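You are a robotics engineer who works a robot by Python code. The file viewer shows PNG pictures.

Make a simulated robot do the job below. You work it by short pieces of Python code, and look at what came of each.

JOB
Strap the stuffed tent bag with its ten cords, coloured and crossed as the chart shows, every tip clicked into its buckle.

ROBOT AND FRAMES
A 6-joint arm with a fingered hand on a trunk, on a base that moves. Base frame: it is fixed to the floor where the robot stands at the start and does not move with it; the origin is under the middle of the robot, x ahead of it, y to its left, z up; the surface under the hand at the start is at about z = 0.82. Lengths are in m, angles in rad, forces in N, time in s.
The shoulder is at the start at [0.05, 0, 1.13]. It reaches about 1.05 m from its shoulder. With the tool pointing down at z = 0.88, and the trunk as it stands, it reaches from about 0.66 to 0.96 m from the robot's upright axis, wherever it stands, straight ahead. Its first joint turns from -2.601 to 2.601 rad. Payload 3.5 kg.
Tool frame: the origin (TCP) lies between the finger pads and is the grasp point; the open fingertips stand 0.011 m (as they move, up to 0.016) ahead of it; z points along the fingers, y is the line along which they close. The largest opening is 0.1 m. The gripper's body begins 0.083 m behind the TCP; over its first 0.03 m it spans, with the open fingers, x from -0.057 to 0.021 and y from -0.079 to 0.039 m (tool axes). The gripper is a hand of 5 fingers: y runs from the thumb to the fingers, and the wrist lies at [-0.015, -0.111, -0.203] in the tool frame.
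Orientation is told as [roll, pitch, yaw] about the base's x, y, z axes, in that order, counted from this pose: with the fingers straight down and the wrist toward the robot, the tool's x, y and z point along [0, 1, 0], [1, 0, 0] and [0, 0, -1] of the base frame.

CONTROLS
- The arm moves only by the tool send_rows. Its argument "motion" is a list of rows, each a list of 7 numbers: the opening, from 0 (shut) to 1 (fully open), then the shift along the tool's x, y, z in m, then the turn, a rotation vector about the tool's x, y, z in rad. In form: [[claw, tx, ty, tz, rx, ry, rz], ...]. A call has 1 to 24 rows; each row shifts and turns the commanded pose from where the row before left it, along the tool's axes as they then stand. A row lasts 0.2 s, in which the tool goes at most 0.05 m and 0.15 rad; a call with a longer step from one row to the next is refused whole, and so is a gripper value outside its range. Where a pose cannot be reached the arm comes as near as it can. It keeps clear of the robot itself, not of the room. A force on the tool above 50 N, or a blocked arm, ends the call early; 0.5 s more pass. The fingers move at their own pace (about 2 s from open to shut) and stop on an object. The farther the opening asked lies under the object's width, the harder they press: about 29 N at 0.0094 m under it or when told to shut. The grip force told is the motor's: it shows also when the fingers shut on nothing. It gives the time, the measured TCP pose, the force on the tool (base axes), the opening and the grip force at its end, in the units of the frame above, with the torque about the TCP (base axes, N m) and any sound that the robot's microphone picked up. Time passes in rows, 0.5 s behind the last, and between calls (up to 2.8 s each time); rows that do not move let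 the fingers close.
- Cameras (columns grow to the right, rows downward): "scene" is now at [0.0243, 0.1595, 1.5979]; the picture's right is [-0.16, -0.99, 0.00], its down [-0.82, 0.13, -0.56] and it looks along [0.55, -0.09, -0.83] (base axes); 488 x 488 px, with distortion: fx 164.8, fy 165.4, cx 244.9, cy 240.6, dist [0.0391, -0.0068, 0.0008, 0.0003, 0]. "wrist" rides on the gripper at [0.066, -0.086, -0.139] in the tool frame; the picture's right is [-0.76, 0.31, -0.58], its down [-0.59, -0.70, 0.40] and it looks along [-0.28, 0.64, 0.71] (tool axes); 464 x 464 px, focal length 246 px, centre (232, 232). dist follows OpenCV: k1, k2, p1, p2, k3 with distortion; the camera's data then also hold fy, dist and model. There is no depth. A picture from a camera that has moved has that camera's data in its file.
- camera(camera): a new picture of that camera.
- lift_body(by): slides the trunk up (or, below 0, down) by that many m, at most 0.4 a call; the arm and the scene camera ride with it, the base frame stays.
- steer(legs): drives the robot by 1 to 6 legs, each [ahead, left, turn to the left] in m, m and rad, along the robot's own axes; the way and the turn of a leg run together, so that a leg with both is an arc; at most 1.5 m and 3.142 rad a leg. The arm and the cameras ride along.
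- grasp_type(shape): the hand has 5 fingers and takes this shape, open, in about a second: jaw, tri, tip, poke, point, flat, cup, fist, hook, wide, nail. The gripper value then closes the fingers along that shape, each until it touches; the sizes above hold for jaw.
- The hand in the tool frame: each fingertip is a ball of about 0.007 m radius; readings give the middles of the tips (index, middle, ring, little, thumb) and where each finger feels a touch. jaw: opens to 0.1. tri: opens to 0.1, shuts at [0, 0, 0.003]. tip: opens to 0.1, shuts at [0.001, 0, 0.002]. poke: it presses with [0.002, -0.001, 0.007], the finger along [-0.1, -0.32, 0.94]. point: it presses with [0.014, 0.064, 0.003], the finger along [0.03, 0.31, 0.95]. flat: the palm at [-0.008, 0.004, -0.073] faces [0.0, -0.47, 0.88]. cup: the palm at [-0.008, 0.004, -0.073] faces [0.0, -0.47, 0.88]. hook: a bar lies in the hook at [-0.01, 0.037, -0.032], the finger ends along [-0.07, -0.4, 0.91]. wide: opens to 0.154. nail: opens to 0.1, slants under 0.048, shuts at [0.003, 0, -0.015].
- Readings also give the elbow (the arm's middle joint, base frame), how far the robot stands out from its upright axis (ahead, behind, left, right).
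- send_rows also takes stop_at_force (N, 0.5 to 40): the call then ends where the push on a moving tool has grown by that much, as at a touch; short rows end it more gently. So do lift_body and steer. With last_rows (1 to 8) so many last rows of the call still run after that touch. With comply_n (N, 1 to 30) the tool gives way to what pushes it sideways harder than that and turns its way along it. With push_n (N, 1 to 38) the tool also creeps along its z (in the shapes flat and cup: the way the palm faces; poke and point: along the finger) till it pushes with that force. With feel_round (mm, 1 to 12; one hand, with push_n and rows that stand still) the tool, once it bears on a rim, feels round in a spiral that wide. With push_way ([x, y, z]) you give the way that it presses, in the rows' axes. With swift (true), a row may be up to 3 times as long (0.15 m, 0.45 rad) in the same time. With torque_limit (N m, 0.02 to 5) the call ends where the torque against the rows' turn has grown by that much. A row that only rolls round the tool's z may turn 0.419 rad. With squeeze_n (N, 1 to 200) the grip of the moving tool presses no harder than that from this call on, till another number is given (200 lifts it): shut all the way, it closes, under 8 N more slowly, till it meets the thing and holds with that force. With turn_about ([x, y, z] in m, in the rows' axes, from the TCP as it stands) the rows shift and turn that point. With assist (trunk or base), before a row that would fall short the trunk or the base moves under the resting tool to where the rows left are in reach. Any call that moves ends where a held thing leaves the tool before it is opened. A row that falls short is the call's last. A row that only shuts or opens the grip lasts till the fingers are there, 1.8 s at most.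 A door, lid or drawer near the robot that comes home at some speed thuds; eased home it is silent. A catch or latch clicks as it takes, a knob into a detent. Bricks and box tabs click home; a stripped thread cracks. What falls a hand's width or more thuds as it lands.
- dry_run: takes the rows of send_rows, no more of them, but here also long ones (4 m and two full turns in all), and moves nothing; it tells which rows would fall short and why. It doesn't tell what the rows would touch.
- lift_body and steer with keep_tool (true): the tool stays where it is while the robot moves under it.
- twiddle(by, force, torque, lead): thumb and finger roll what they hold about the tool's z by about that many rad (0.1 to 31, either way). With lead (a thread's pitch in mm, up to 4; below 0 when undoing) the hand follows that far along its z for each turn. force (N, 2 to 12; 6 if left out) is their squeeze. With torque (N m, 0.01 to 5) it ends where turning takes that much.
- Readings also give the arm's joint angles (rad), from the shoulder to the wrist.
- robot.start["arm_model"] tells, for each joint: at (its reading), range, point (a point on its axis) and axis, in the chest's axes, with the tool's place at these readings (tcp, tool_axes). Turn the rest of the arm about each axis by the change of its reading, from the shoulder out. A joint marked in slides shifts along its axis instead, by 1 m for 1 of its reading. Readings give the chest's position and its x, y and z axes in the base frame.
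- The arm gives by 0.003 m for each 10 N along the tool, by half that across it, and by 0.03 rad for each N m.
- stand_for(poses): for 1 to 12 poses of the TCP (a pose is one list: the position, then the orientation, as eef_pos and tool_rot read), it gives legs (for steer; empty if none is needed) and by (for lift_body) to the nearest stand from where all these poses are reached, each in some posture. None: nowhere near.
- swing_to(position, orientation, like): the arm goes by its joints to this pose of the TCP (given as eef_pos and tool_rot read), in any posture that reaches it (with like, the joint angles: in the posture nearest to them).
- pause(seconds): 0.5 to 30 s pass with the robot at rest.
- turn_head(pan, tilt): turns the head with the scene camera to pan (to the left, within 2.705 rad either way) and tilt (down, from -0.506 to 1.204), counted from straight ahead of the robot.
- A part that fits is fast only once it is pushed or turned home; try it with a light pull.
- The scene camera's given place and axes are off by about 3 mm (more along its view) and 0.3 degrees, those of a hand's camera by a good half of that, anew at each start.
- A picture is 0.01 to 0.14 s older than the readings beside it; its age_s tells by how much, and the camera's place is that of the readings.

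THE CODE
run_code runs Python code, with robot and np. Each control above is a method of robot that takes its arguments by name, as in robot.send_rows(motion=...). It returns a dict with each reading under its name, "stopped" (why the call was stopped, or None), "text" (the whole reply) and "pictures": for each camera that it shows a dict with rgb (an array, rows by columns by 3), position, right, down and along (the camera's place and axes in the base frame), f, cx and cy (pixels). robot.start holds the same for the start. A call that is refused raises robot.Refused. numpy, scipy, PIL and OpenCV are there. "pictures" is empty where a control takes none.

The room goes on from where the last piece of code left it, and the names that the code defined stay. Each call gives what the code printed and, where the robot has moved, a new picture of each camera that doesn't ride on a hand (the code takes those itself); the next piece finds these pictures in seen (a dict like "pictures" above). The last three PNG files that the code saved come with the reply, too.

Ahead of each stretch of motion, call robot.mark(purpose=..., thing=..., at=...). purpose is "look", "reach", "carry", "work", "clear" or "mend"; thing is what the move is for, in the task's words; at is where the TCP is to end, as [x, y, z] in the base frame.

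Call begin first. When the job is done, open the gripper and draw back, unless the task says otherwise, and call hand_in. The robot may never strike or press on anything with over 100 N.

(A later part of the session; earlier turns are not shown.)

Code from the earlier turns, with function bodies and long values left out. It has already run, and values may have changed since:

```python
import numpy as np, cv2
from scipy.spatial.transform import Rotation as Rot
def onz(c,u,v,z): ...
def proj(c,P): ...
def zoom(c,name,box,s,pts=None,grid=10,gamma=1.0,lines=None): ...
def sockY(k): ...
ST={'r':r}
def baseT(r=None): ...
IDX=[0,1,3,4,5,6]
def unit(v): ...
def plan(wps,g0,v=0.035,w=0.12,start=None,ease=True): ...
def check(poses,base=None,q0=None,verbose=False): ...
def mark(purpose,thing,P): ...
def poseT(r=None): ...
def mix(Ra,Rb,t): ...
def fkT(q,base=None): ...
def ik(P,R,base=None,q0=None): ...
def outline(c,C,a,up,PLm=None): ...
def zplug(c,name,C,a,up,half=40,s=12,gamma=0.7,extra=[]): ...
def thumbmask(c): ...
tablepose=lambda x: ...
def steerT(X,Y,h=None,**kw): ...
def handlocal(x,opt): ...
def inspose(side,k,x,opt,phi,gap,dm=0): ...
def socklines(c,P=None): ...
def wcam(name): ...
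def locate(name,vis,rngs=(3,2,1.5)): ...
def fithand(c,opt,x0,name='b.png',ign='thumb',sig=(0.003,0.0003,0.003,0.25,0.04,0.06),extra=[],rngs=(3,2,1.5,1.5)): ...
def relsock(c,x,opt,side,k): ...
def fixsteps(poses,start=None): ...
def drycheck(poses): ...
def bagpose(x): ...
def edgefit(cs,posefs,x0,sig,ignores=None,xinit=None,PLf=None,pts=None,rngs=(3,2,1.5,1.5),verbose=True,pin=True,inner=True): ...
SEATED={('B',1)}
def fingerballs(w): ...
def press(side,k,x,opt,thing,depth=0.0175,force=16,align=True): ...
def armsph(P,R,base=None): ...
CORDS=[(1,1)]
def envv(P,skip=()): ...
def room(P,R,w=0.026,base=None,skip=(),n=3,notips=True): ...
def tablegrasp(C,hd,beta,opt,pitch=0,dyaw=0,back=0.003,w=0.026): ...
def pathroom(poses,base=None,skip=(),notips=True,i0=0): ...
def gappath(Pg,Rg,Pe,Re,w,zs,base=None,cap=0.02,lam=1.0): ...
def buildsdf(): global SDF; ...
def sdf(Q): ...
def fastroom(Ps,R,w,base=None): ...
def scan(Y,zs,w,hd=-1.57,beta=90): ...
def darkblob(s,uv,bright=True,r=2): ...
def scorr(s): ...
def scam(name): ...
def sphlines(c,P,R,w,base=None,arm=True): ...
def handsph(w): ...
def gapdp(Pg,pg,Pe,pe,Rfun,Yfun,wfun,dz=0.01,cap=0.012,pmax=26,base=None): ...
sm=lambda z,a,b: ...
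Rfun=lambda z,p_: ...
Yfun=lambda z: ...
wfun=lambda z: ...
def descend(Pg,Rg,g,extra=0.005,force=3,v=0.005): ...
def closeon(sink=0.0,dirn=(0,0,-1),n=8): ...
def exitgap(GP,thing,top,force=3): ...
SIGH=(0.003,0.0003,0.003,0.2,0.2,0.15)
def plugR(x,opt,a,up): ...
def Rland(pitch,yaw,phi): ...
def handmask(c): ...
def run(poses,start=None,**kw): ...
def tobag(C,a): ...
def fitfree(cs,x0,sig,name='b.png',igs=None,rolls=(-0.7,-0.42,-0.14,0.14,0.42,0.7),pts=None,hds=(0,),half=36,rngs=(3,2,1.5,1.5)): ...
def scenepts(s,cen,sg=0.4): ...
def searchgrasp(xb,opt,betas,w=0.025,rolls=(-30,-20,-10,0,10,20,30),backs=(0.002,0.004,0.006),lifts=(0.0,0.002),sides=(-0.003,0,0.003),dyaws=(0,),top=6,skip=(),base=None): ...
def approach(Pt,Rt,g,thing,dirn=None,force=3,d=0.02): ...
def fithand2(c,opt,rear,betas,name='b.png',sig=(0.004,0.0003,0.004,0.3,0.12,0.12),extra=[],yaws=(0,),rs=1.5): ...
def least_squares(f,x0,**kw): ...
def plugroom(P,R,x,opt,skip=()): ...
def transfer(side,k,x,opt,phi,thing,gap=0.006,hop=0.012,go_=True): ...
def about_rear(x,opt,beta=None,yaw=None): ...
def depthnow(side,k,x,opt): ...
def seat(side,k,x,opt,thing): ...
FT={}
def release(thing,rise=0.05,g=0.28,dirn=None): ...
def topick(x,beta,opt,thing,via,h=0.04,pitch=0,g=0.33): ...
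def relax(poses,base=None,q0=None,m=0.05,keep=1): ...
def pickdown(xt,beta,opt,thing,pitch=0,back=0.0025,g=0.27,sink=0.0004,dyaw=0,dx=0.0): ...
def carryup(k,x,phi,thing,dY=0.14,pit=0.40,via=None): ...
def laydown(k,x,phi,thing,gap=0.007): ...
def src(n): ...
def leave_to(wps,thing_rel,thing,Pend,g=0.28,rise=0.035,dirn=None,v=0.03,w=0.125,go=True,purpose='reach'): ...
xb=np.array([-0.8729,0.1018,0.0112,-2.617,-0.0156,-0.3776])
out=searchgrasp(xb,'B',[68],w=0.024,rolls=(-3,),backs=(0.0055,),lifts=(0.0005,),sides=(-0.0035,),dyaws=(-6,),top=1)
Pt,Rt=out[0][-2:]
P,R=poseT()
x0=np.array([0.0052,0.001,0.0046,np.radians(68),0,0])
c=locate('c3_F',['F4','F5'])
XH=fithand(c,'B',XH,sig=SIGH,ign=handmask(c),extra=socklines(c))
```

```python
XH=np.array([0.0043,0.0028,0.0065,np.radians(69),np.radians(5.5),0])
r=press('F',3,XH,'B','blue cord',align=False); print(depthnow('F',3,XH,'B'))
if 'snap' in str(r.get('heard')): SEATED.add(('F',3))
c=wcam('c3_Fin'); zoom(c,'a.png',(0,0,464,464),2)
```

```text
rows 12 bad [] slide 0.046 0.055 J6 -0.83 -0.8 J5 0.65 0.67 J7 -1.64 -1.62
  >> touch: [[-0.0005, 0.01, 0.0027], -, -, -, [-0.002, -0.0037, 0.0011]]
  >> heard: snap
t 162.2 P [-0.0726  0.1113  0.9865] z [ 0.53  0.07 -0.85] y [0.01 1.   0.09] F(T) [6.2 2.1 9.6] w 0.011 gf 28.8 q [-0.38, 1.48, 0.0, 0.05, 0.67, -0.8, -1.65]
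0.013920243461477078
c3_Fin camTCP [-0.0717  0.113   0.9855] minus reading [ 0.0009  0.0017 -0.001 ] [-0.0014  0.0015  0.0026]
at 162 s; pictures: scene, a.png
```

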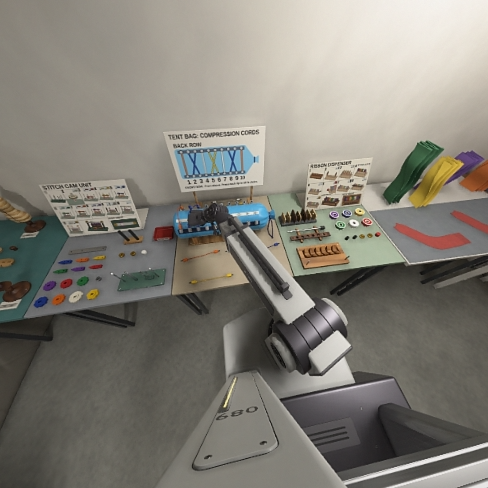

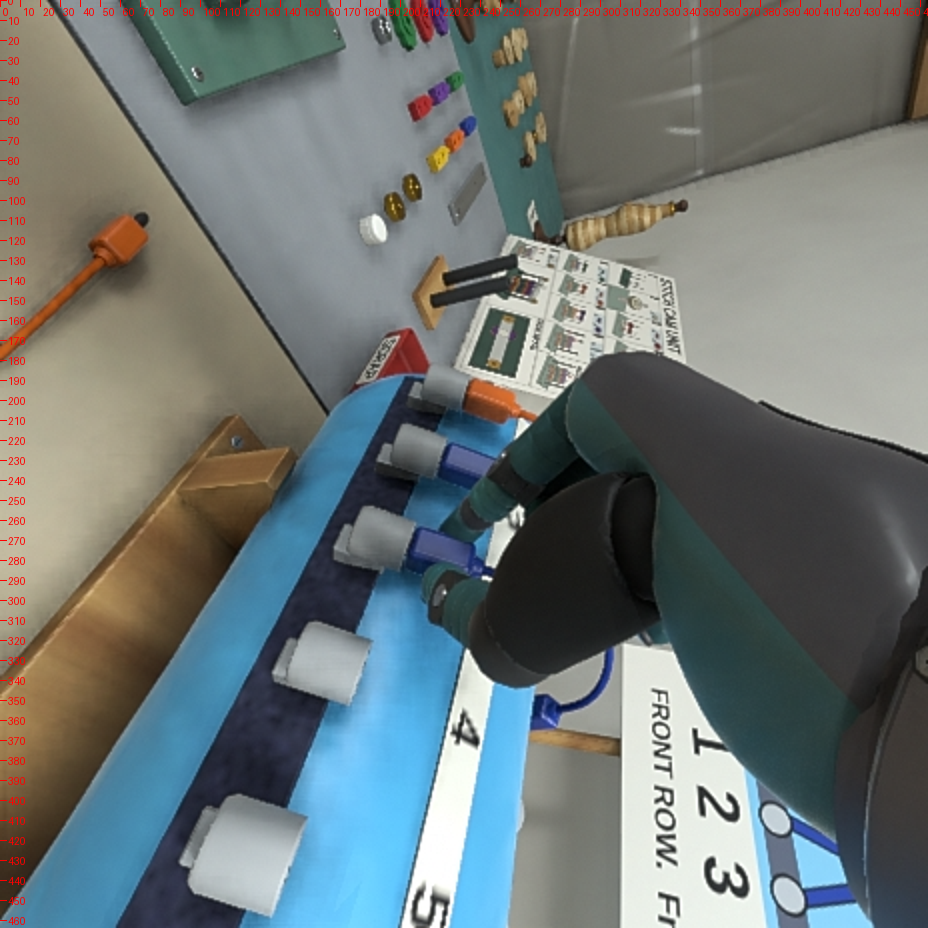

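```python
CORDS.append((3,2)); print(SEATED,CORDS,FT)
def standtest(base,xt,beta,kb,kf,phis=(10,15,20),pitch=0):
    out=[]
    Pg,Rg=tablegrasp(xt[:2],xt[2],beta,'A',pitch); q,ok=ik(Pg,Rg,base); out.append(('pick',ok,q.round(2).tolist()))
    q,ok=ik(Pg+[0,0,0.05],Rg,base); out.append(('pre',ok,q.round(2).tolist()))
    xa=np.array([0.002,0.001,0.004,np.radians(beta+3),0,0])
    for phi in phis:
        P,R=inspose('B',kb,xa,'A',phi,-0.017); q,ok=ik(P,R,base); out.append(('B%d'%phi,ok,q.round(2).tolist()))
    xg=np.array([0.004,0.002,0.005,np.radians(68),0,0]); P,R=inspose('F',kf,xg,'B',-3,-0.017); q,ok=ik(P,R,base); out.append(('F',ok,q.round(2).tolist()))
    print(base[:2]); 
    for o in out: print('   ',o)
for bx,by in [(-0.70,-0.216),(-0.72,-0.28),(-0.735,-0.26),(-0.73,-0.30)]:
    standtest((bx,by,0.012,1.207),np.array(FT['wR']),43,4,4)
```

```text
{('F', 3), ('B', 2), ('F', 2), ('B', 1), ('B', 3), ('F', 1)} [(1, 1), (2, 3), (3, 2)] {'bR': array([-0.2484, -0.0012, -1.5712]), 'yR': array([-0.3183, -0.0207, -1.5033]), 'oR': array([-0.1585,  0.0436, -1.3994]), 'wR': array([-0.1646, -0.2149, -1.5744]), 'aL': array([-0.2088, -0.1413,  1.83  ])}
(-0.7, -0.216)
    ('pick', False, [-0.36, 1.06, 0.0, -0.02, 1.95, 0.96, -2.37])
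    ('pre', False, [-0.36, 1.16, 0.0, -0.04, -1.13, -1.0, 0.67])
    ('B10', True, [-0.18, 1.52, 0.0, 0.3, 0.77, -1.46, -1.24])
    ('B15', True, [-0.16, 1.51, 0.0, 0.29, 0.82, -1.41, -1.22])
    ('B20', True, [-0.15, 1.49, 0.0, 0.27, 0.87, -1.36, -1.19])
    ('F', True, [-0.31, 1.47, 0.0, 0.03, 0.68, -0.86, -1.78])
(-0.72, -0.28)
    ('pick', True, [-0.47, 1.1, 0.0, 0.02, 2.0, 1.08, -2.36])
    ('pre', False, [-0.47, 1.19, 0.0, -0.0, -1.09, -1.12, 0.68])
    ('B10', True, [-0.25, 1.52, 0.0, 0.33, 0.77, -1.42, -1.19])
    ('B15', True, [-0.24, 1.51, 0.0, 0.32, 0.81, -1.36, -1.16])
    ('B20', True, [-0.23, 1.5, 0.0, 0.31, 0.86, -1.3, -1.14])
    ('F', True, [-0.41, 1.48, 0.0, 0.07, 0.61, -0.8, -1.66])
(-0.735, -0.26)
    ('pick', True, [-0.42, 1.11, 0.0, 0.02, 1.99, 1.03, -2.39])
    ('pre', True, [-0.42, 1.2, 0.0, 0.0, -1.1, -1.07, 0.65])
    ('B10', False, [-0.22, 1.52, 0.0, 0.34, 0.77, -1.44, -1.21])
    ('B15', True, [-0.21, 1.51, 0.0, 0.33, 0.82, -1.38, -1.18])
    ('B20', True, [-0.2, 1.5, 0.0, 0.32, 0.86, -1.32, -1.16])
    ('F', True, [-0.37, 1.48, 0.0, 0.08, 0.64, -0.83, -1.71])
(-0.73, -0.3)
    ('pick', True, [-0.5, 1.12, 0.0, 0.04, 2.02, 1.11, -2.37])
    ('pre', True, [-0.5, 1.21, 0.0, 0.02, -1.08, -1.15, 0.68])
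    ('B10', False, [-0.27, 1.52, 0.0, 0.35, 0.77, -1.4, -1.17])
    ('B15', False, [-0.26, 1.51, 0.0, 0.33, 0.81, -1.34, -1.15])
    ('B20', True, [-0.25, 1.5, 0.0, 0.32, 0.86, -1.28, -1.13])
    ('F', True, [-0.44, 1.48, 0.0, 0.09, 0.6, -0.79, -1.63])
at 162 s; pictures: none, as the robot has not moved
```

```python
for bx,by in [(-0.705,-0.27),(-0.71,-0.28),(-0.70,-0.30),(-0.715,-0.26)]:
    standtest((bx,by,0.012,1.207),np.array(FT['wR']),43,4,4,pitch=-10,phis=(12,18))
s=scam('s4'); 
for nm in ['wR','yR','oR','aL']:
    print(nm,proj(s,np.array([tablepose(FT[nm])[0]])))
zoom(s,'a.png',(160,190,310,300),7,gamma=0.8)
```

```text
(-0.705, -0.27)
    ('pick', True, [-0.44, 1.14, 0.0, 0.02, -0.98, -1.12, 0.55])
    ('pre', False, [-0.44, 1.24, 0.0, -0.0, -0.94, -1.17, 0.46])
    ('B12', True, [-0.24, 1.51, 0.0, 0.31, 0.79, -1.4, -1.19])
    ('B18', True, [-0.23, 1.5, 0.0, 0.29, 0.84, -1.33, -1.16])
    ('F', True, [-0.4, 1.48, 0.0, 0.05, 0.62, -0.8, -1.67])
(-0.71, -0.28)
    ('pick', True, [-0.46, 1.15, 0.0, 0.03, -0.97, -1.13, 0.55])
    ('pre', True, [-0.46, 1.24, 0.0, 0.01, -0.94, -1.19, 0.47])
    ('B12', True, [-0.25, 1.51, 0.0, 0.32, 0.79, -1.39, -1.18])
    ('B18', True, [-0.24, 1.5, 0.0, 0.3, 0.84, -1.32, -1.15])
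    ('F', True, [-0.42, 1.48, 0.0, 0.06, 0.61, -0.8, -1.66])
(-0.7, -0.3)
    ('pick', True, [-0.5, 1.15, 0.0, 0.03, -0.96, -1.17, 0.58])
    ('pre', True, [-0.5, 1.24, 0.0, 0.01, -0.93, -1.22, 0.5])
    ('B12', True, [-0.28, 1.51, 0.0, 0.31, 0.78, -1.37, -1.16])
    ('B18', True, [-0.27, 1.5, 0.0, 0.3, 0.84, -1.3, -1.13])
    ('F', True, [-0.46, 1.48, 0.0, 0.06, 0.58, -0.77, -1.61])
(-0.715, -0.26)
    ('pick', True, [-0.41, 1.15, 0.0, 0.02, -0.98, -1.1, 0.53])
    ('pre', True, [-0.41, 1.24, 0.0, 0.0, -0.94, -1.15, 0.44])
    ('B12', True, [-0.22, 1.51, 0.0, 0.32, 0.79, -1.41, -1.2])
    ('B18', True, [-0.21, 1.5, 0.0, 0.3, 0.84, -1.34, -1.17])
    ('F', True, [-0.38, 1.48, 0.0, 0.06, 0.64, -0.82, -1.7])
wR [[258.3523 246.6028]]
yR [[228.7966 274.7988]]
oR [[215.5625 251.1499]]
aL [[247.5268 254.474 ]]
at 162 s; pictures: a.png
```

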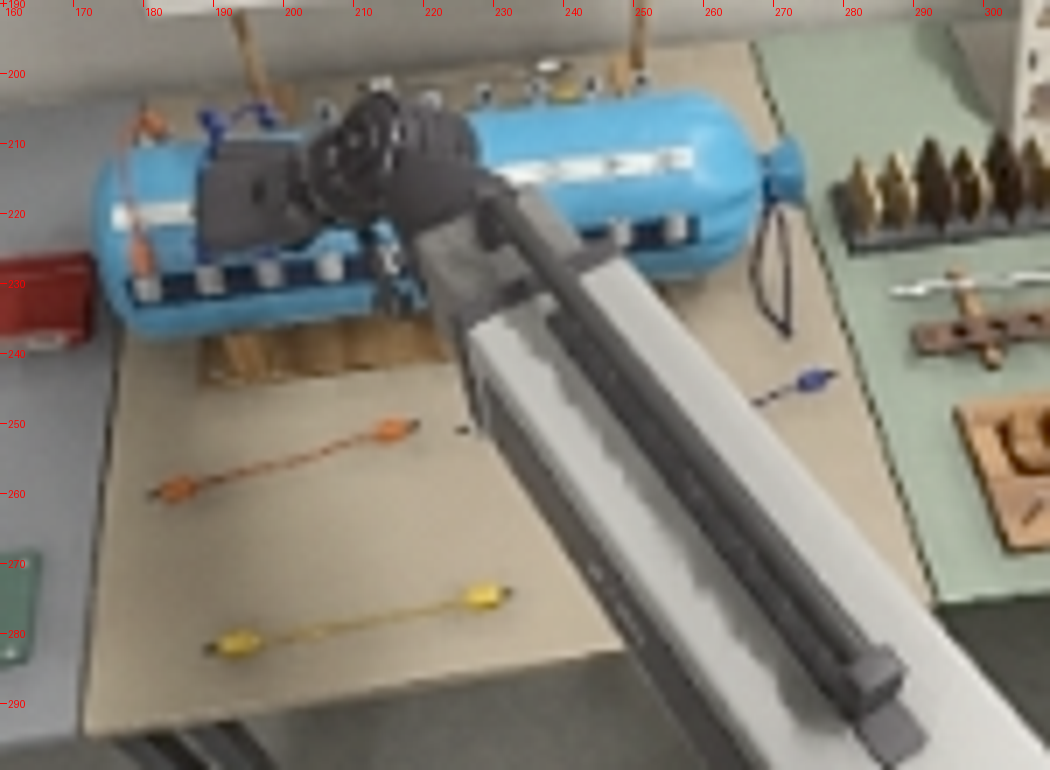

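```python
def letgo(thing,dirn,rise=0.05,g=0.24):
    P0,Rc=poseT(); st=ST['cmd'] or (P0,Rc); P1=P0+unit(dirn)*rise
    body=plan([(P1,Rc,g)],g,v=0.025,start=(P0,Rc)); pathroom(body); check(body)
    mark('clear',thing,P1); return run([(st[0],st[1],g)]+body,start=st)
r=letgo('blue cord',[-0.05,0,1],0.06,0.25)
Pg,Rg=tablegrasp(FT['wR'][:2],FT['wR'][2],43,'A',-10); mark('reach','white cord',Pg)
r=steerT(-0.71,-0.29)
def topick_plan(x,beta,opt,via,h=0.04,pitch=0,g=0.3,base=None):
    Pg,Rg=tablegrasp(x[:2],x[2],beta,opt,pitch); P0,Rc=poseT()
    wps=[(p_,mix(Rc,Rg,t),g) for p_,t in via]+[(Pg+[0,0,h],Rg,g)]
    poses=fixsteps(relax(plan(wps,ST['g'],v=0.038,w=0.135))); pathroom(poses); print(drycheck(poses)); return poses,Pg
poses,Pg=topick_plan(FT['wR'],43,'A',[([-0.065,-0.06,1.05],0.35),([-0.125,-0.18,0.96],0.8)],pitch=-10)
print(np.array([p[0] for p in poses]))
```

```text
room [((0.004, 'index', 'plugF3'), 0), ((0.014, 'thumb', 'plugF3'), 1), ((0.029, 'index', 'cord3'), 2)]
rows 4 bad [] slide 0.041 0.045 J6 -0.88 -0.81 J5 0.61 0.66 J7 -1.63 -1.55
t 165.8 P [-0.0753  0.1126  1.047 ] z [ 0.53  0.07 -0.85] y [0.01 1.   0.09] F(T) [ 1.1 -0.6  0.9] w 0.0234 gf 0.0 q [-0.38, 1.59, 0.0, 0.04, 0.61, -0.89, -1.55]
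t 167.2 P [-0.0846  0.0368  1.0458] z [ 0.53  0.07 -0.85] y [0.01 1.   0.09] F(T) [-0.3  0.1 -0.1] w 0.0234 gf 0.0 q [-0.38, 1.59, 0.0, 0.04, 0.61, -0.89, -1.55]
base (np.float64(-0.7133365653083025), np.float64(-0.2896483291754917), 0.014000000000000012, 1.2081)
room [((-0.007, 'index2', 'F9'), 10), ((-0.006, 'index', 'F9'), 9), ((-0.004, 'curl', 'F9'), 11)]
rows 14 bad [] slide 0.016 0.04 J6 -1.19 -0.8 J5 -0.94 0.54 J7 -1.48 0.49
every row is in reach
True
[[-0.0791  0.0245  1.0472]
 [-0.0713  0.0024  1.0489]
 [-0.0652 -0.0189  1.0497]
 [-0.0608 -0.0398  1.05  ]
 [-0.0573 -0.0603  1.0499]
 [-0.0565 -0.081   1.0443]
 [-0.0611 -0.1026  1.0316]
 [-0.0691 -0.1236  1.0139]
 [-0.0808 -0.1436  0.9929]
 [-0.0944 -0.1612  0.9706]
 [-0.1097 -0.1762  0.9474]
 [-0.1273 -0.1895  0.9176]
 [-0.1507 -0.2029  0.8903]
 [-0.1642 -0.21    0.8743]]
at 167 s; pictures: scene
```

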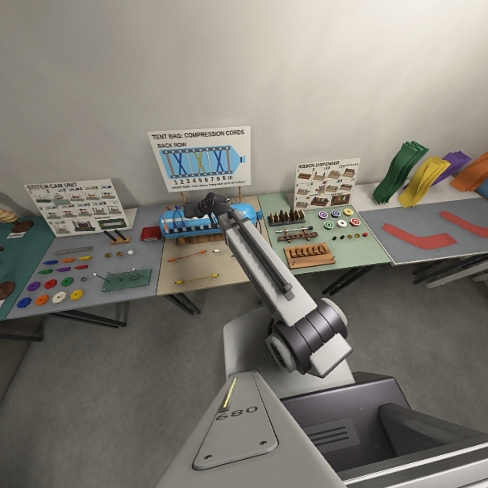

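```python
from scipy.special import comb
def allroom(PR,w,base,skip=(),notips=True):
    n1,q1,r1=handsph(w); Q=[];rr=[]
    for P,R in PR:
        n2,q2,r2=armsph(P,R,base); Q.append(np.r_[P+q1@R.T,q2]); rr.append(np.r_[r1,r2])
    Q=np.array(Q); en,D=envv(Q.reshape(-1,3),skip); D=D.reshape(len(en),len(PR),-1)-np.array(rr)
    if notips:
        for i,x in enumerate(n1):
            if x in('index','thumb','index2','thumb2'): D[en.index('table'),:,i]=1
    return D.min(0)
def jpath(Pe,Re,w=0.03,margin=0.02,q0=None,start=None,qe=None,base=None,N=14,extra=None,init=None,skip=(),deg=4,nfev=25):
    base=base or baseT(); P0,R0_=start or poseT(); qa=ik(P0,R0_,base,q0)[0]
    q=qa
    if qe is None:
        for t in np.linspace(0,1,9)[1:]: q,ok=ik(P0+(Pe-P0)*t,mix(R0_,Re,t),base,q)
    else: q,ok=ik(Pe,Re,base,qe)
    qb=q; t=np.linspace(0,1,N+1); Bz=np.array([comb(deg,i)*t**i*(1-t)**(deg-i) for i in range(deg+1)]).T
    sc=np.array([1,1,0.5,3,3,3.]); lin=np.array([qa[IDX]+(qb-qa)[IDX]*i/deg for i in range(1,deg)])
    d0=allroom([(P0,R0_),(Pe,Re)],w,base,skip); 
    mg=np.minimum(margin,np.minimum(d0[0][None]+0.12*t[:,None],d0[1][None]+0.12*(1-t[:,None])))
    def traj(x):
        Cq=np.r_[qa[IDX][None],lin+x.reshape(-1,6)*sc,qb[IDX][None]]; Q=np.zeros((N+1,7)); Q[:,IDX]=Bz@Cq; return Q,[fkT(q,base) for q in Q]
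    def f(x):
        Q,PR=traj(x); Ps=np.array([p for p,_ in PR]); Rs=np.array([r_ for _,r_ in PR])
        D=allroom(PR,w,base,skip); col=np.maximum(0,mg-D)[1:-1].max(1)
        lim=np.minimum(2.0,1.5+1.3*(Q[:,6]+1.27)**2)
        jl=np.r_[np.maximum(0,min(0.012,qa[3],qb[3])-Q[:,3])*40,np.maximum(0,Q[:,3]-max(0.322,qa[3],qb[3]))*40,np.maximum(0,abs(Q[:,5])-lim+0.05)*3,np.maximum(0,abs(Q[:,6])-2.9)*3]
        return np.r_[np.diff(Ps,axis=0).ravel(),np.diff(Rs,axis=0).ravel()*0.15,np.diff(Ps,2,axis=0).ravel()*2,col*12,jl,extra(t,Ps,Rs) if extra else []]
    x0=np.zeros((deg-1)*6) if init is None else np.tile(np.array(init)/sc,deg-1)
    s=least_squares(f,x0,diff_step=None,x_scale=0.05,max_nfev=nfev); Q,PR=traj(s.x)
    return PR
def jplan(PR,g0,g1,v=0.038,w=0.135,start=None,gfrac=0.5):
    n=len(PR)-1; wps=[(P,R,g0+(g1-g0)*min(1,i/(n*gfrac))) for i,(P,R) in enumerate(PR) if i>0]
    return fixsteps(plan(wps,g0,v=v,w=w,start=start),start)
import time; t0=time.time()
Pg,Rg=tablegrasp(FT['wR'][:2],FT['wR'][2],43,'A',-10)
PR=jpath(Pg+[0.004,0,0.04],Rg,init=[0,0.08,0,0,0,0]); print(time.time()-t0)
poses=jplan(PR,ST['g'],0.28); pathroom(poses); print(drycheck(poses))
for P,R,g in poses: print(P,R[:,2].round(2),R[:,1].round(2),round(g,2))
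```

```text
5.611010789871216
room [((0.017, 'knuckle', 'F9'), 13), ((0.018, 'knuckle', 'F9'), 12), ((0.02, 'index', 'F7'), 6)]
rows 14 bad [] slide 0.011 0.034 J6 -1.24 -0.88 J5 -0.94 0.52 J7 -1.45 0.49
every row is in reach
True
[-0.0913  0.0255  1.0407] [ 0.51  0.01 -0.86] [0.07 1.   0.05] 0.25
[-0.1009  0.0059  1.0308] [ 0.46 -0.1  -0.88] [ 0.18  0.98 -0.01] 0.26
[-0.1083 -0.0125  1.0201] [ 0.41 -0.2  -0.89] [ 0.29  0.95 -0.08] 0.26
[-0.1149 -0.0299  1.0086] [ 0.35 -0.3  -0.89] [ 0.4   0.91 -0.15] 0.27
[-0.1218 -0.0467  0.9962] [ 0.29 -0.39 -0.88] [ 0.5   0.84 -0.21] 0.27
[-0.1294 -0.063   0.9834] [ 0.22 -0.47 -0.86] [ 0.59  0.76 -0.27] 0.27
[-0.138  -0.0793  0.9703] [ 0.15 -0.54 -0.83] [ 0.68  0.67 -0.31] 0.28
[-0.1473 -0.0959  0.9571] [ 0.08 -0.59 -0.8 ] [ 0.75  0.56 -0.34] 0.28
[-0.157  -0.113   0.9436] [ 0.01 -0.64 -0.77] [ 0.82  0.45 -0.36] 0.28
[-0.1664 -0.1311  0.9299] [-0.05 -0.67 -0.74] [ 0.88  0.32 -0.36] 0.28
[-0.1744 -0.1511  0.9153] [-0.1  -0.7  -0.71] [ 0.92  0.2  -0.33] 0.28
[-0.1775 -0.1747  0.8988] [-0.14 -0.71 -0.69] [ 0.96  0.08 -0.28] 0.28
[-0.1703 -0.1981  0.8825] [-0.13 -0.73 -0.67] [ 0.98  0.01 -0.21] 0.28
[-0.1602 -0.21    0.8743] [-0.12 -0.73 -0.67] [ 0.98 -0.   -0.17] 0.28
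at 167 s; pictures: scene
```

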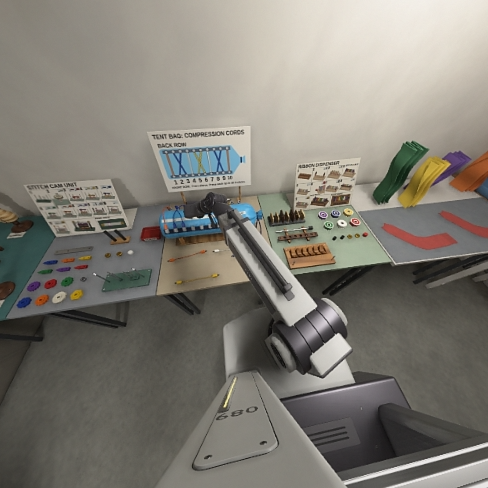

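```python
print(room(Pg,Rg,0.024,n=4))
mark('reach','white cord',Pg); r=run(poses)
c=wcam('c4_pre'); zoom(c,'a.png',(0,0,464,464),2,lines=socklines(c)+outline(c,*tablepose(FT['wR'])))
zplug(c,'b.png',*tablepose(FT['wR']))
```

```text
[(0.019, 'index3', 'table'), (0.027, 'thumb3', 'table'), (0.029, 'knuckle', 'bag'), (0.029, 'knuckle', 'cradle')]
t 170.3 P [-0.1611 -0.2098  0.8753] z [-0.12 -0.73 -0.67] y [ 0.98 -0.   -0.18] F(T) [-0.2 -0.3  0.5] w 0.0251 gf 0.1 q [-0.47, 1.23, 0.0, 0.02, -0.94, -1.19, 0.48]
c4_pre camTCP [-0.1603 -0.2103  0.8758] minus reading [ 0.0008 -0.0005  0.0005] [-0.0008 -0.0032 -0.0019]
at 170 s; pictures: scene, a.png, b.png
```

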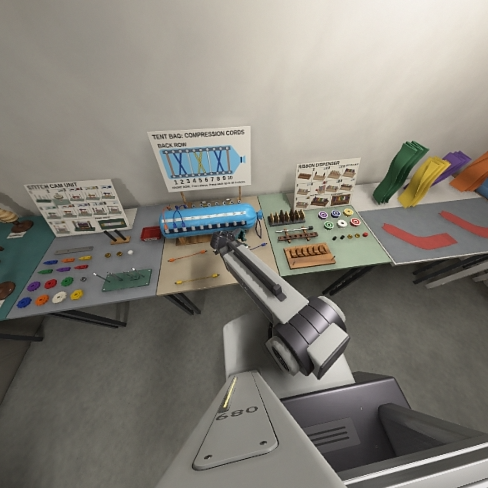

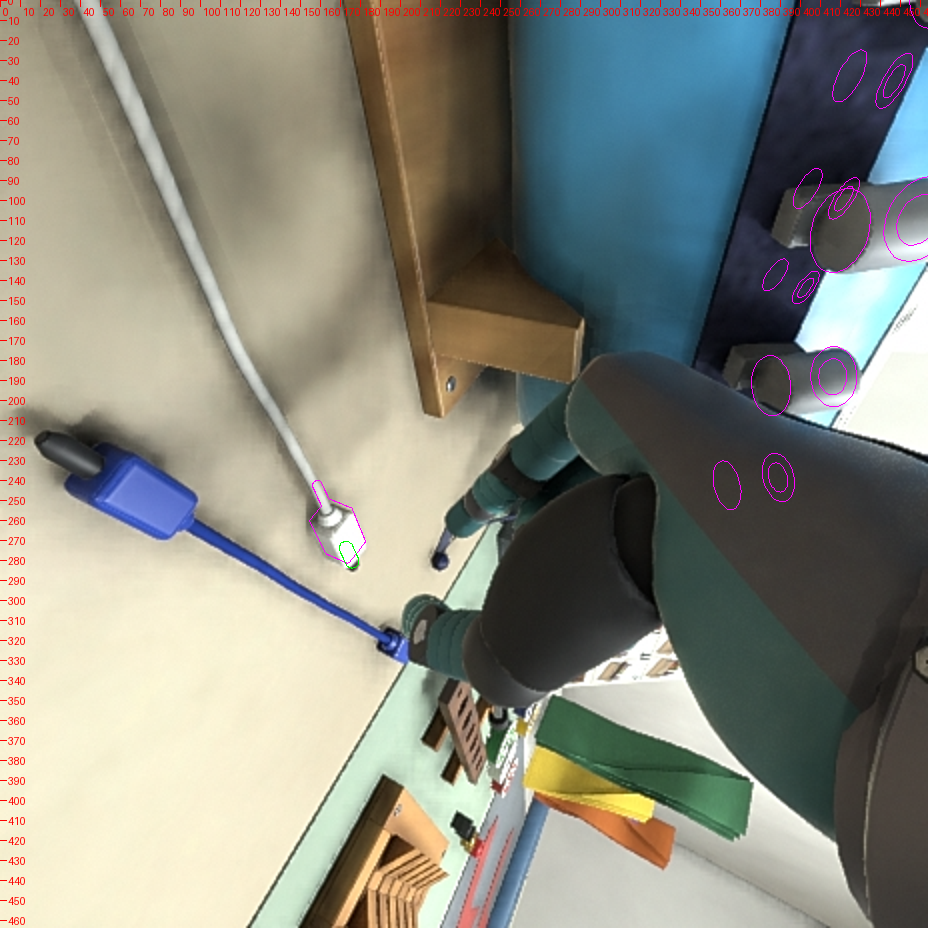

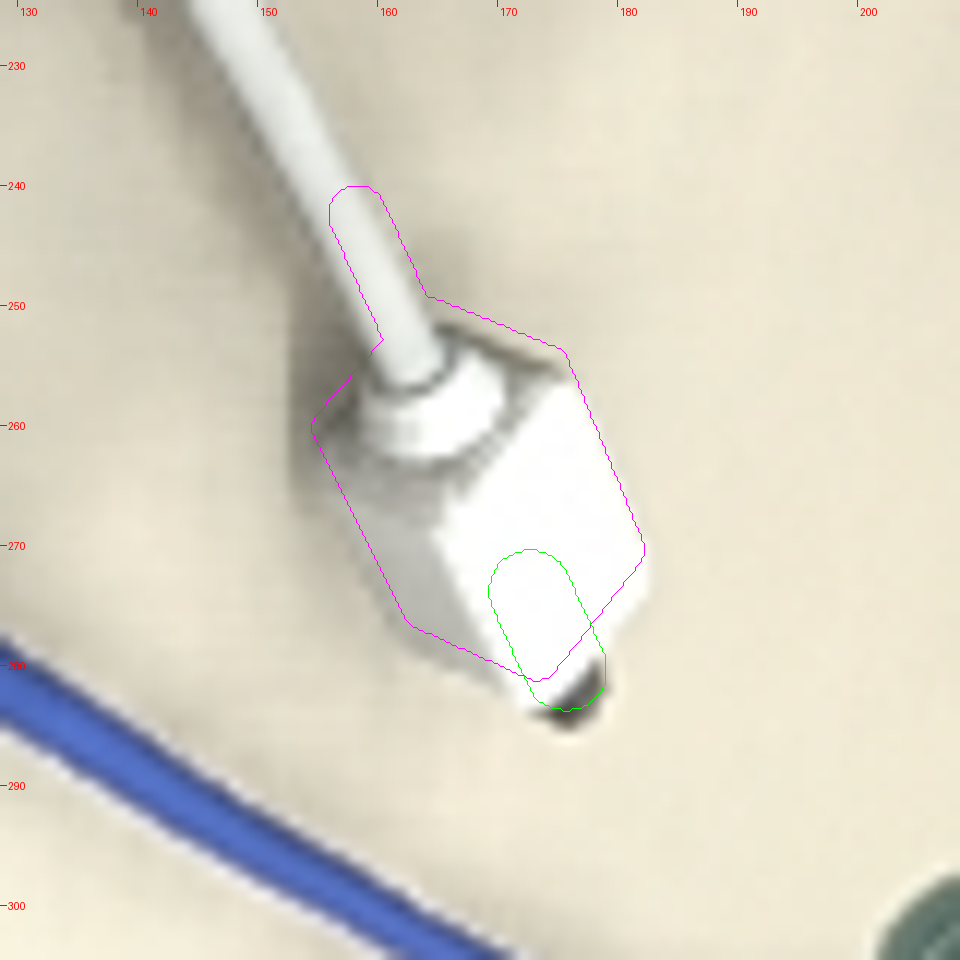

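```python
xt=edgefit(c,tablepose,FT['wR'],[.003,.003,.05],thumbmask(c)); zplug(c,'b.png',*tablepose(xt))
for uv in [(100,264),(130,282),(150,294),(170,306),(190,317)]: print(onz(c,*uv,0.824))
Pg,Rg=tablegrasp(xt[:2]+[0.002,0],xt[2],43,'A',-10,back=0.004,w=0.023)
for n_,q_,r_ in fingerballs(0.023):
    if n_ in('index','thumb'): print(n_,Pg+Rg@q_,r_)
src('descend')
```

```text
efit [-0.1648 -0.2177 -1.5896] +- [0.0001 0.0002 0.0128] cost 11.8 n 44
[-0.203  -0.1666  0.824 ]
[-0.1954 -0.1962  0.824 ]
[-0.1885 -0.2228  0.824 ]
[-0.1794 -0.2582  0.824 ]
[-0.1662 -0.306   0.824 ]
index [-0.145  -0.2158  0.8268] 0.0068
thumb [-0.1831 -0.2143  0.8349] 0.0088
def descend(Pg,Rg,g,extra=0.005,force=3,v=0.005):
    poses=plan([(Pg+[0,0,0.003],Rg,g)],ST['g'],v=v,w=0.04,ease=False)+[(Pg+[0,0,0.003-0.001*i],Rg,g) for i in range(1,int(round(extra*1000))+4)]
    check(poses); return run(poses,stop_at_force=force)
at 170 s; pictures: b.png
```

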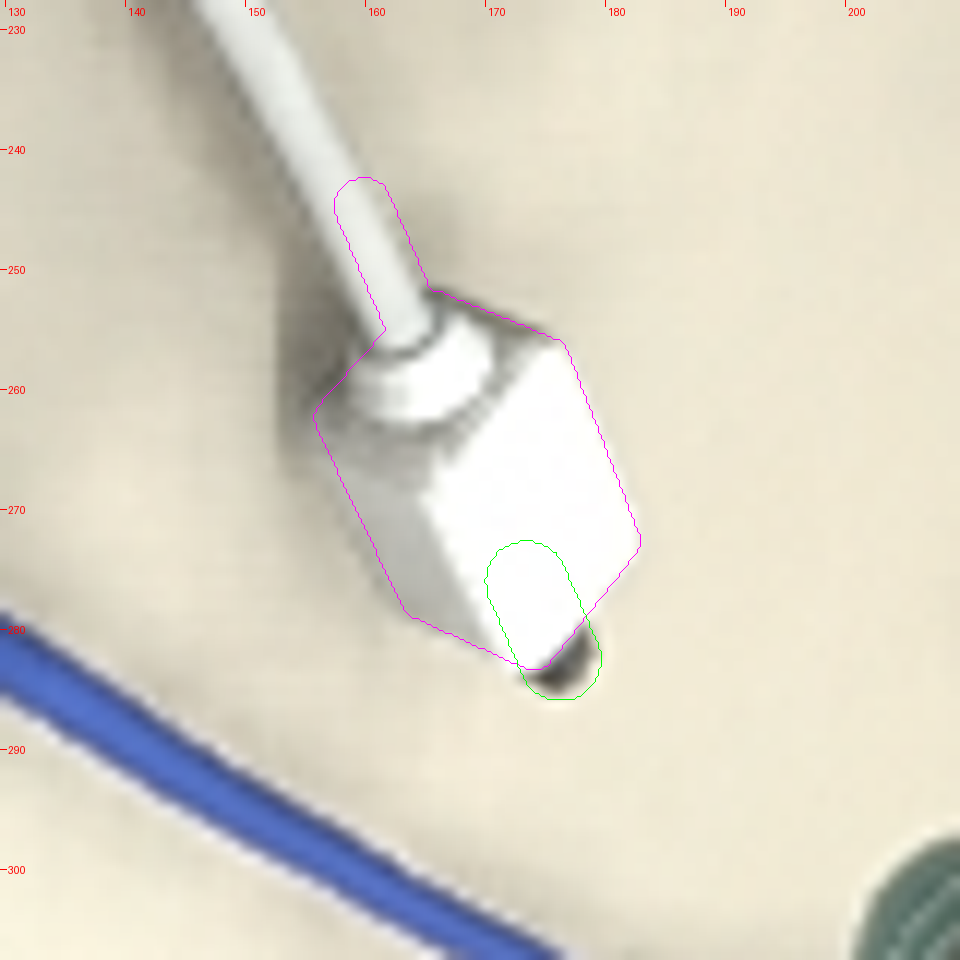

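```python
Cl=pickdown(xt,43,'A','white cord',pitch=-4,back=0.004,g=0.23,sink=0.0007,dx=0.002)
c=wcam('c4_held'); P,R=poseT(); Cl=R.T@(tablepose(xt)[0]-P)
XH=fithand(c,'A',[Cl[0],0.001,Cl[2],np.radians(43),0,0],sig=SIGH,ign=handmask(c)); zoom(c,'a.png',(120,180,320,380),5)
```

```text
rows 16 bad [] slide 0.022 0.029 J6 -1.18 -1.12 J5 -1.06 -0.95 J7 0.5 0.7
  >> touch: [[0.003, 0.0233, 0.0106], -, -, -, -]
  >> stopped in row 15: the force on the tool changed by as much as was asked; the commanded pose now lies on the row's line, as far along as the tool got
t 173.9 P [-0.1627 -0.2097  0.8314] z [-0.06 -0.73 -0.68] y [ 1.   -0.01 -0.07] F(T) [ 0.1 -0.3  0.5] w 0.0223 gf 0.1 q [-0.48, 1.12, 0.0, 0.02, -1.06, -1.11, 0.7]
plug in tool [-0.0017 -0.0017  0.0094]
  >> mean force: [0.57, 0.21, 3.18]
  >> touch: [[0.0004, 0.0104, 0.0031], -, -, -, [-0.0001, -0.0045, 0.0026]]
t 176.4 P [-0.1627 -0.2099  0.8312] z [-0.06 -0.73 -0.68] y [ 1.   -0.01 -0.07] F(T) [ 0.3 -0.5  2.8] w 0.0065 gf 28.9 q [-0.48, 1.12, 0.0, 0.03, -1.06, -1.11, 0.7]
[[0.0012, 0.0134, 0.003], [-0.0081, -0.0162, -0.046], [-0.023, -0.02, -0.0542], [-0.0325, -0.0171, -0.062], [0.0002, -0.0092, 0.0027]]
c4_held camTCP [-0.1629 -0.2107  0.8305] minus reading [-0.0001 -0.0008 -0.0007] [ 0.0019 -0.0032  0.0007]
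efit [-0.0004  0.003   0.0052  0.7494  0.0266  0.0736] +- [0.0003 0.0003 0.0005 0.0176 0.0315 0.0344] cost 6.6 n 36
angles [42.9348  1.5244  4.2175] nose(tool) [-0.0164  0.0036  0.0224]
at 176 s; pictures: scene, b.png, a.png
```

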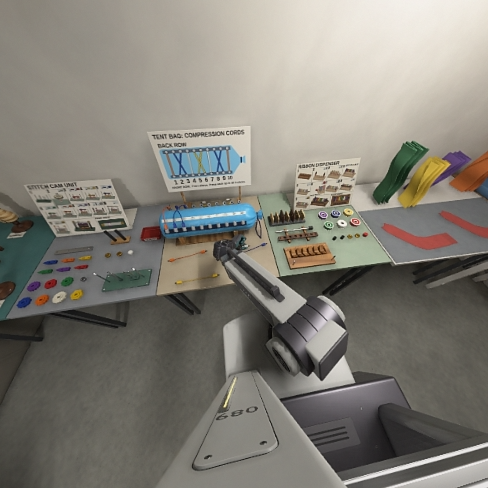

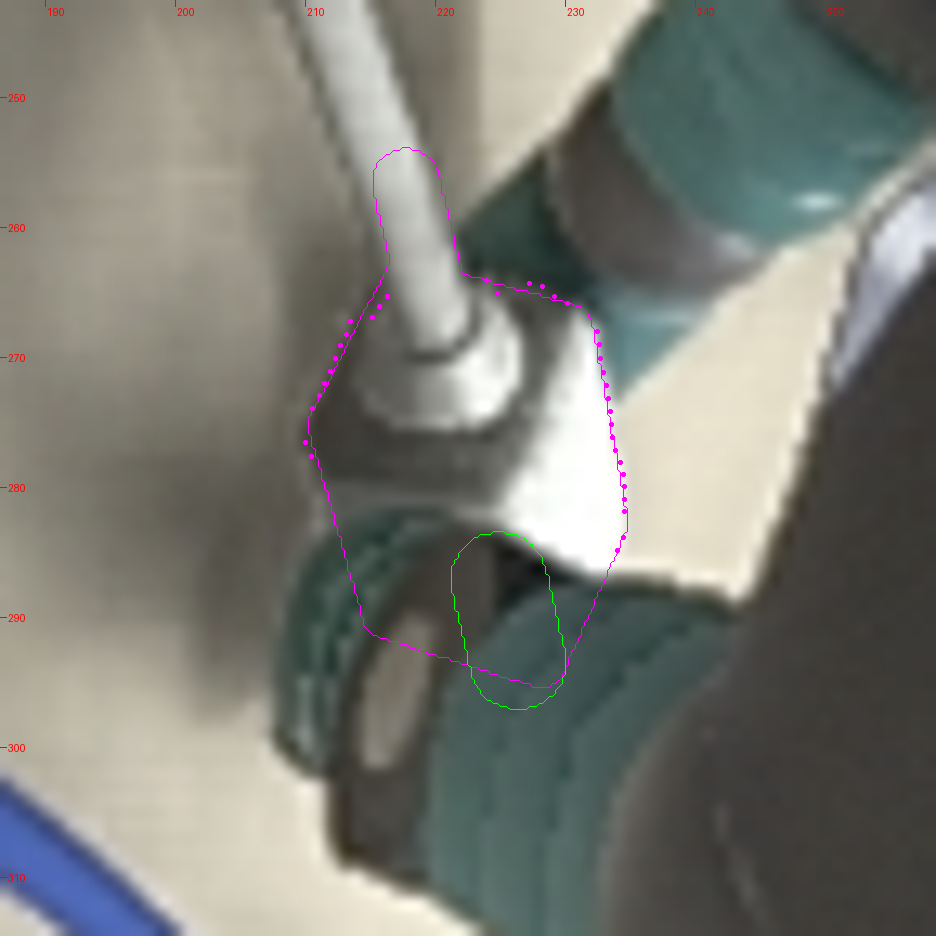

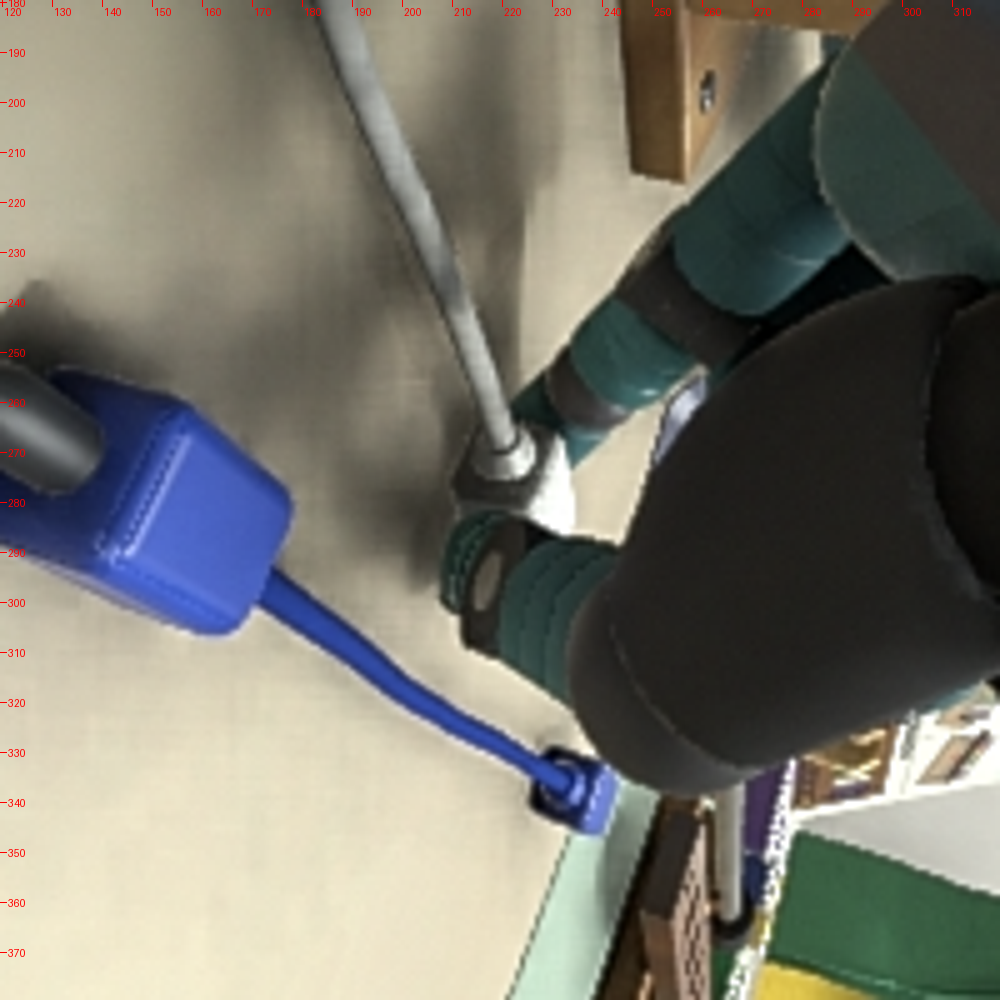

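```python
def carryplan(k,x,phi,via,dY=0.14,pit=0.40,v=0.032):
    Rcar=Rot.from_euler('y',-pit).as_matrix()@inspose('B',k,x,'A',max(phi,15),0)[1]
    P0,Rc=poseT(); Pcar=np.array([0.062,sockY(k)-dY,1.178])
    wps=[(p_,mix(Rc,Rcar,t),0) for p_,t in via]+[(Pcar,Rcar,0)]
    poses=fixsteps(relax(plan(wps,0,v=v,w=0.12))); pathroom(poses,i0=2); print(drycheck(poses))
    return poses,Pcar
P0,Rc=poseT()
poses,Pcar=carryplan(4,XH,15,[(P0+[0.0,0.015,0.05],0.0),([-0.145,-0.135,1.02],0.3),([-0.065,-0.075,1.175],0.8)])
Q,_=check(poses)
for (P,R,g),q in zip(poses,Q): print(P,R[:,2].round(2),(R@handlocal(XH,'A')[1]).round(2),q.round(2),room(P,R,0.012,n=1))
```

```text
room [((-0.005, 'index3', 'F8'), 3), ((-0.002, 'knuckle', 'F8'), 2), ((-0.0, 'index2', 'F8'), 4)]
rows 18 bad [] slide 0.016 0.216 J6 -1.37 -1.01 J5 -1.05 0.71 J7 -1.38 0.68
every row is in reach
True
rows 18 bad [] slide 0.016 0.216 J6 -1.37 -1.01 J5 -1.05 0.71 J7 -1.38 0.68
[-0.1629 -0.206   0.8477] [-0.05 -0.73 -0.68] [ 0.02 -1.   -0.  ] [-0.49  1.15  0.    0.02 -1.05 -1.14  0.68] [(0.034, 'index4', 'cradle')]
[-0.1523 -0.1903  0.8786] [-0.05 -0.73 -0.68] [ 0.02 -1.   -0.  ] [-0.51  1.22  0.    0.03 -1.02 -1.18  0.62] [(0.01, 'knuckle', 'F9')]
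[-0.1331 -0.1681  0.909 ] [-0.   -0.71 -0.71] [ 0.1  -0.99 -0.04] [-0.51  1.3   0.    0.03 -0.96 -1.15  0.5 ] [(-0.002, 'knuckle', 'F8')]
[-0.1224 -0.1504  0.9395] [ 0.05 -0.68 -0.74] [ 0.19 -0.98 -0.08] [-0.51  1.37  0.    0.02 -0.89 -1.11  0.38] [(-0.005, 'index3', 'F8')]
[-0.1137 -0.1342  0.9694] [ 0.1  -0.64 -0.76] [ 0.27 -0.95 -0.12] [-0.51  1.44  0.    0.02 -0.8  -1.08  0.25] [(-0.0, 'index2', 'F8')]
[-0.1037 -0.1189  0.9982] [ 0.14 -0.6  -0.79] [ 0.36 -0.92 -0.17] [-0.5   1.51  0.    0.02 -0.71 -1.05  0.11] [(0.01, 'index', 'F8')]
[-0.0955 -0.107   1.0254] [ 0.18 -0.55 -0.81] [ 0.44 -0.87 -0.21] [-0.48  1.57  0.    0.02 -0.59 -1.03 -0.04] [(0.037, 'index', 'F8')]
[-0.089  -0.0977  1.0547] [ 0.22 -0.49 -0.84] [ 0.53 -0.81 -0.26] [-0.45  1.64  0.    0.02 -0.44 -1.01 -0.21] [(0.065, 'index', 'bag')]
[-0.0838 -0.0897  1.0859] [ 0.26 -0.42 -0.87] [ 0.61 -0.73 -0.31] [-0.41  1.71  0.    0.02 -0.28 -1.03 -0.39] [(0.09, 'index', 'bag')]
[-0.0793 -0.0831  1.1162] [ 0.28 -0.35 -0.89] [ 0.68 -0.65 -0.35] [-0.38  1.78  0.    0.03 -0.12 -1.06 -0.56] [(0.117, 'index', 'bag')]
[-0.0754 -0.0783  1.1428] [ 0.3  -0.27 -0.91] [ 0.73 -0.55 -0.39] [-0.33  1.83  0.    0.04  0.04 -1.11 -0.72] [(0.142, 'index', 'bag')]
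[-0.0697 -0.0749  1.163 ] [ 0.31 -0.2  -0.93] [ 0.78 -0.45 -0.43] [-0.29  1.86  0.    0.05  0.19 -1.16 -0.86] [(0.161, 'index', 'bag')]
[-0.0599 -0.0729  1.1739] [ 0.31 -0.12 -0.94] [ 0.82 -0.34 -0.47] [-0.24  1.87  0.    0.07  0.34 -1.21 -1.  ] [(0.17, 'index', 'bag')]
[-0.0448 -0.0727  1.1759] [ 0.3  -0.06 -0.95] [ 0.83 -0.25 -0.49] [-0.21  1.86  0.    0.09  0.45 -1.24 -1.1 ] [(0.169, 'thumb', 'bag')]
[-0.0193 -0.0721  1.1769] [ 0.29 -0.01 -0.96] [ 0.84 -0.18 -0.51] [-0.17  1.84  0.    0.12  0.53 -1.27 -1.19] [(0.166, 'thumb', 'bag')]
[ 0.0142 -0.0714  1.1777] [ 0.28  0.05 -0.96] [ 0.85 -0.1  -0.52] [-0.14  1.82  0.    0.16  0.62 -1.31 -1.28] [(0.165, 'curl', 'chart')]
[ 0.0443 -0.0711  1.178 ] [ 0.26  0.09 -0.96] [ 0.85 -0.03 -0.53] [-0.12  1.8   0.    0.19  0.68 -1.35 -1.35] [(0.136, 'curl', 'chart')]
[ 0.062 -0.071  1.178] [ 0.26  0.11 -0.96] [ 0.84  0.   -0.54] [-0.11  1.79  0.    0.22  0.71 -1.37 -1.38] [(0.119, 'curl', 'chart')]
at 176 s; pictures: scene
```

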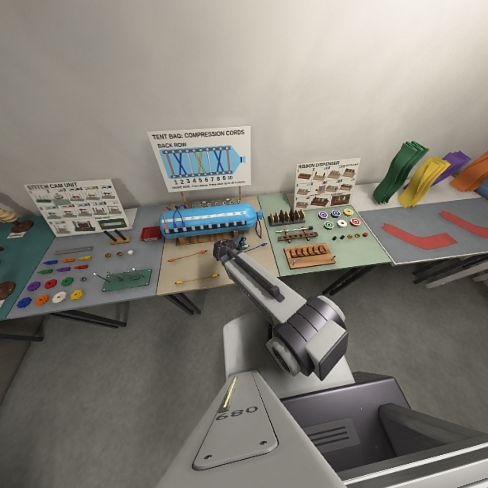

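```python
def carryj(k,x,phi,dY=0.14,pit=0.40,v=0.032,lift=(0,0.008,0.025),init=None,Xm=-0.06,t=0.8,margin=0.022,Pcar=None):
    Rcar=Rot.from_euler('y',-pit).as_matrix()@inspose('B',k,x,'A',max(phi,15),0)[1]
    P0,Rc=poseT(); Pcar=np.array([0.062,sockY(k)-dY,1.178]) if Pcar is None else np.array(Pcar); P1=P0+lift; Pm=np.array([Xm,Pcar[1],1.168]); Rm=mix(Rc,Rcar,t)
    a=handlocal(x,'A')[1]
    def ex(t,Ps,Rs):
        hang=Ps-(Rs@a)*0.04
        return np.maximum(0,hang[:,0]+0.112)*np.clip((1.165-Ps[:,2])/0.03,0,1)*6
    PR=jpath(Pm,Rm,w=0.012,margin=margin,start=(P1,Rc),extra=ex,init=init,N=12)
    wps=[(P,R,0) for P,R in PR]+[(Pcar,Rcar,0)]
    poses=fixsteps(plan(wps,0,v=v,w=0.12)); pathroom(poses,i0=1); print(drycheck(poses)); return poses,Pcar
poses,Pcar=carryj(4,XH,15)
Q,_=check(poses)
for (P,R,g),q in zip(poses,Q): print(P,R[:,2].round(2),(R@handlocal(XH,'A')[1]).round(2),q.round(2),room(P,R,0.012,n=1))
```

```text
room [((0.022, 'index3', 'F8'), 4), ((0.022, 'knuckle', 'F9'), 1), ((0.024, 'knuckle', 'F8'), 2)]
rows 18 bad [] slide 0.012 0.216 J6 -1.37 -1.13 J5 -1.05 0.71 J7 -1.38 0.68
every row is in reach
True
rows 18 bad [] slide 0.012 0.216 J6 -1.37 -1.13 J5 -1.05 0.71 J7 -1.38 0.68
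[-0.1629 -0.2061  0.8476] [-0.05 -0.73 -0.68] [ 0.02 -1.   -0.  ] [-0.49  1.15  0.    0.02 -1.05 -1.13  0.68] [(0.034, 'index4', 'cradle')]
[-0.1665 -0.1892  0.8735] [-0.06 -0.73 -0.68] [ 0.04 -1.   -0.01] [-0.52  1.21  0.    0.02 -0.99 -1.18  0.58] [(0.022, 'knuckle', 'F9')]
[-0.1667 -0.17    0.8987] [-0.07 -0.72 -0.69] [ 0.09 -1.   -0.03] [-0.53  1.28  0.    0.01 -0.91 -1.2   0.45] [(0.024, 'knuckle', 'F8')]
[-0.1617 -0.153   0.9249] [-0.06 -0.7  -0.71] [ 0.16 -0.98 -0.08] [-0.53  1.36  0.    0.01 -0.8  -1.21  0.29] [(0.026, 'index4', 'F8')]
[-0.1529 -0.1388  0.9513] [-0.04 -0.67 -0.75] [ 0.25 -0.96 -0.14] [-0.52  1.44  0.    0.01 -0.69 -1.2   0.13] [(0.022, 'index3', 'F8')]
[-0.1429 -0.1276  0.9773] [-0.01 -0.63 -0.78] [ 0.33 -0.92 -0.2 ] [-0.49  1.51  0.    0.01 -0.58 -1.19 -0.03] [(0.026, 'index2', 'F8')]
[-0.1329 -0.1184  1.0033] [ 0.04 -0.58 -0.82] [ 0.42 -0.87 -0.26] [-0.46  1.57  0.    0.01 -0.46 -1.17 -0.18] [(0.034, 'index', 'F8')]
[-0.1233 -0.1104  1.0294] [ 0.08 -0.52 -0.85] [ 0.5  -0.81 -0.32] [-0.43  1.63  0.    0.01 -0.34 -1.16 -0.33] [(0.047, 'index', 'F8')]
[-0.1143 -0.1031  1.0556] [ 0.13 -0.46 -0.88] [ 0.58 -0.73 -0.37] [-0.4   1.69  0.    0.02 -0.21 -1.15 -0.48] [(0.069, 'index', 'F8')]
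[-0.1055 -0.0958  1.0816] [ 0.18 -0.38 -0.91] [ 0.65 -0.65 -0.4 ] [-0.36  1.74  0.    0.02 -0.08 -1.15 -0.62] [(0.093, 'index', 'F7')]
[-0.0959 -0.0884  1.1074] [ 0.23 -0.3  -0.93] [ 0.71 -0.55 -0.43] [-0.33  1.78  0.    0.03  0.05 -1.16 -0.75] [(0.116, 'index', 'bag')]
[-0.084  -0.0807  1.1332] [ 0.27 -0.22 -0.94] [ 0.77 -0.45 -0.46] [-0.29  1.82  0.    0.04  0.19 -1.17 -0.88] [(0.136, 'index', 'bag')]
[-0.0679 -0.0725  1.1614] [ 0.3  -0.13 -0.95] [ 0.81 -0.34 -0.47] [-0.25  1.85  0.    0.06  0.33 -1.2  -0.99] [(0.159, 'index', 'bag')]
[-0.0456 -0.071   1.1711] [ 0.3  -0.06 -0.95] [ 0.83 -0.26 -0.49] [-0.21  1.85  0.    0.09  0.44 -1.23 -1.1 ] [(0.165, 'thumb', 'bag')]
[-0.0184 -0.071   1.1748] [ 0.29 -0.01 -0.96] [ 0.84 -0.18 -0.51] [-0.18  1.83  0.    0.12  0.53 -1.27 -1.19] [(0.164, 'thumb', 'bag')]
[ 0.014  -0.071   1.1771] [ 0.28  0.04 -0.96] [ 0.85 -0.1  -0.52] [-0.14  1.82  0.    0.16  0.62 -1.31 -1.28] [(0.165, 'curl', 'chart')]
[ 0.0437 -0.071   1.1779] [ 0.26  0.09 -0.96] [ 0.85 -0.04 -0.53] [-0.12  1.8   0.    0.19  0.68 -1.35 -1.35] [(0.136, 'curl', 'chart')]
[ 0.062 -0.071  1.178] [ 0.26  0.11 -0.96] [ 0.84  0.   -0.54] [-0.11  1.79  0.    0.22  0.71 -1.37 -1.38] [(0.119, 'curl', 'chart')]
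at 176 s; pictures: scene
```

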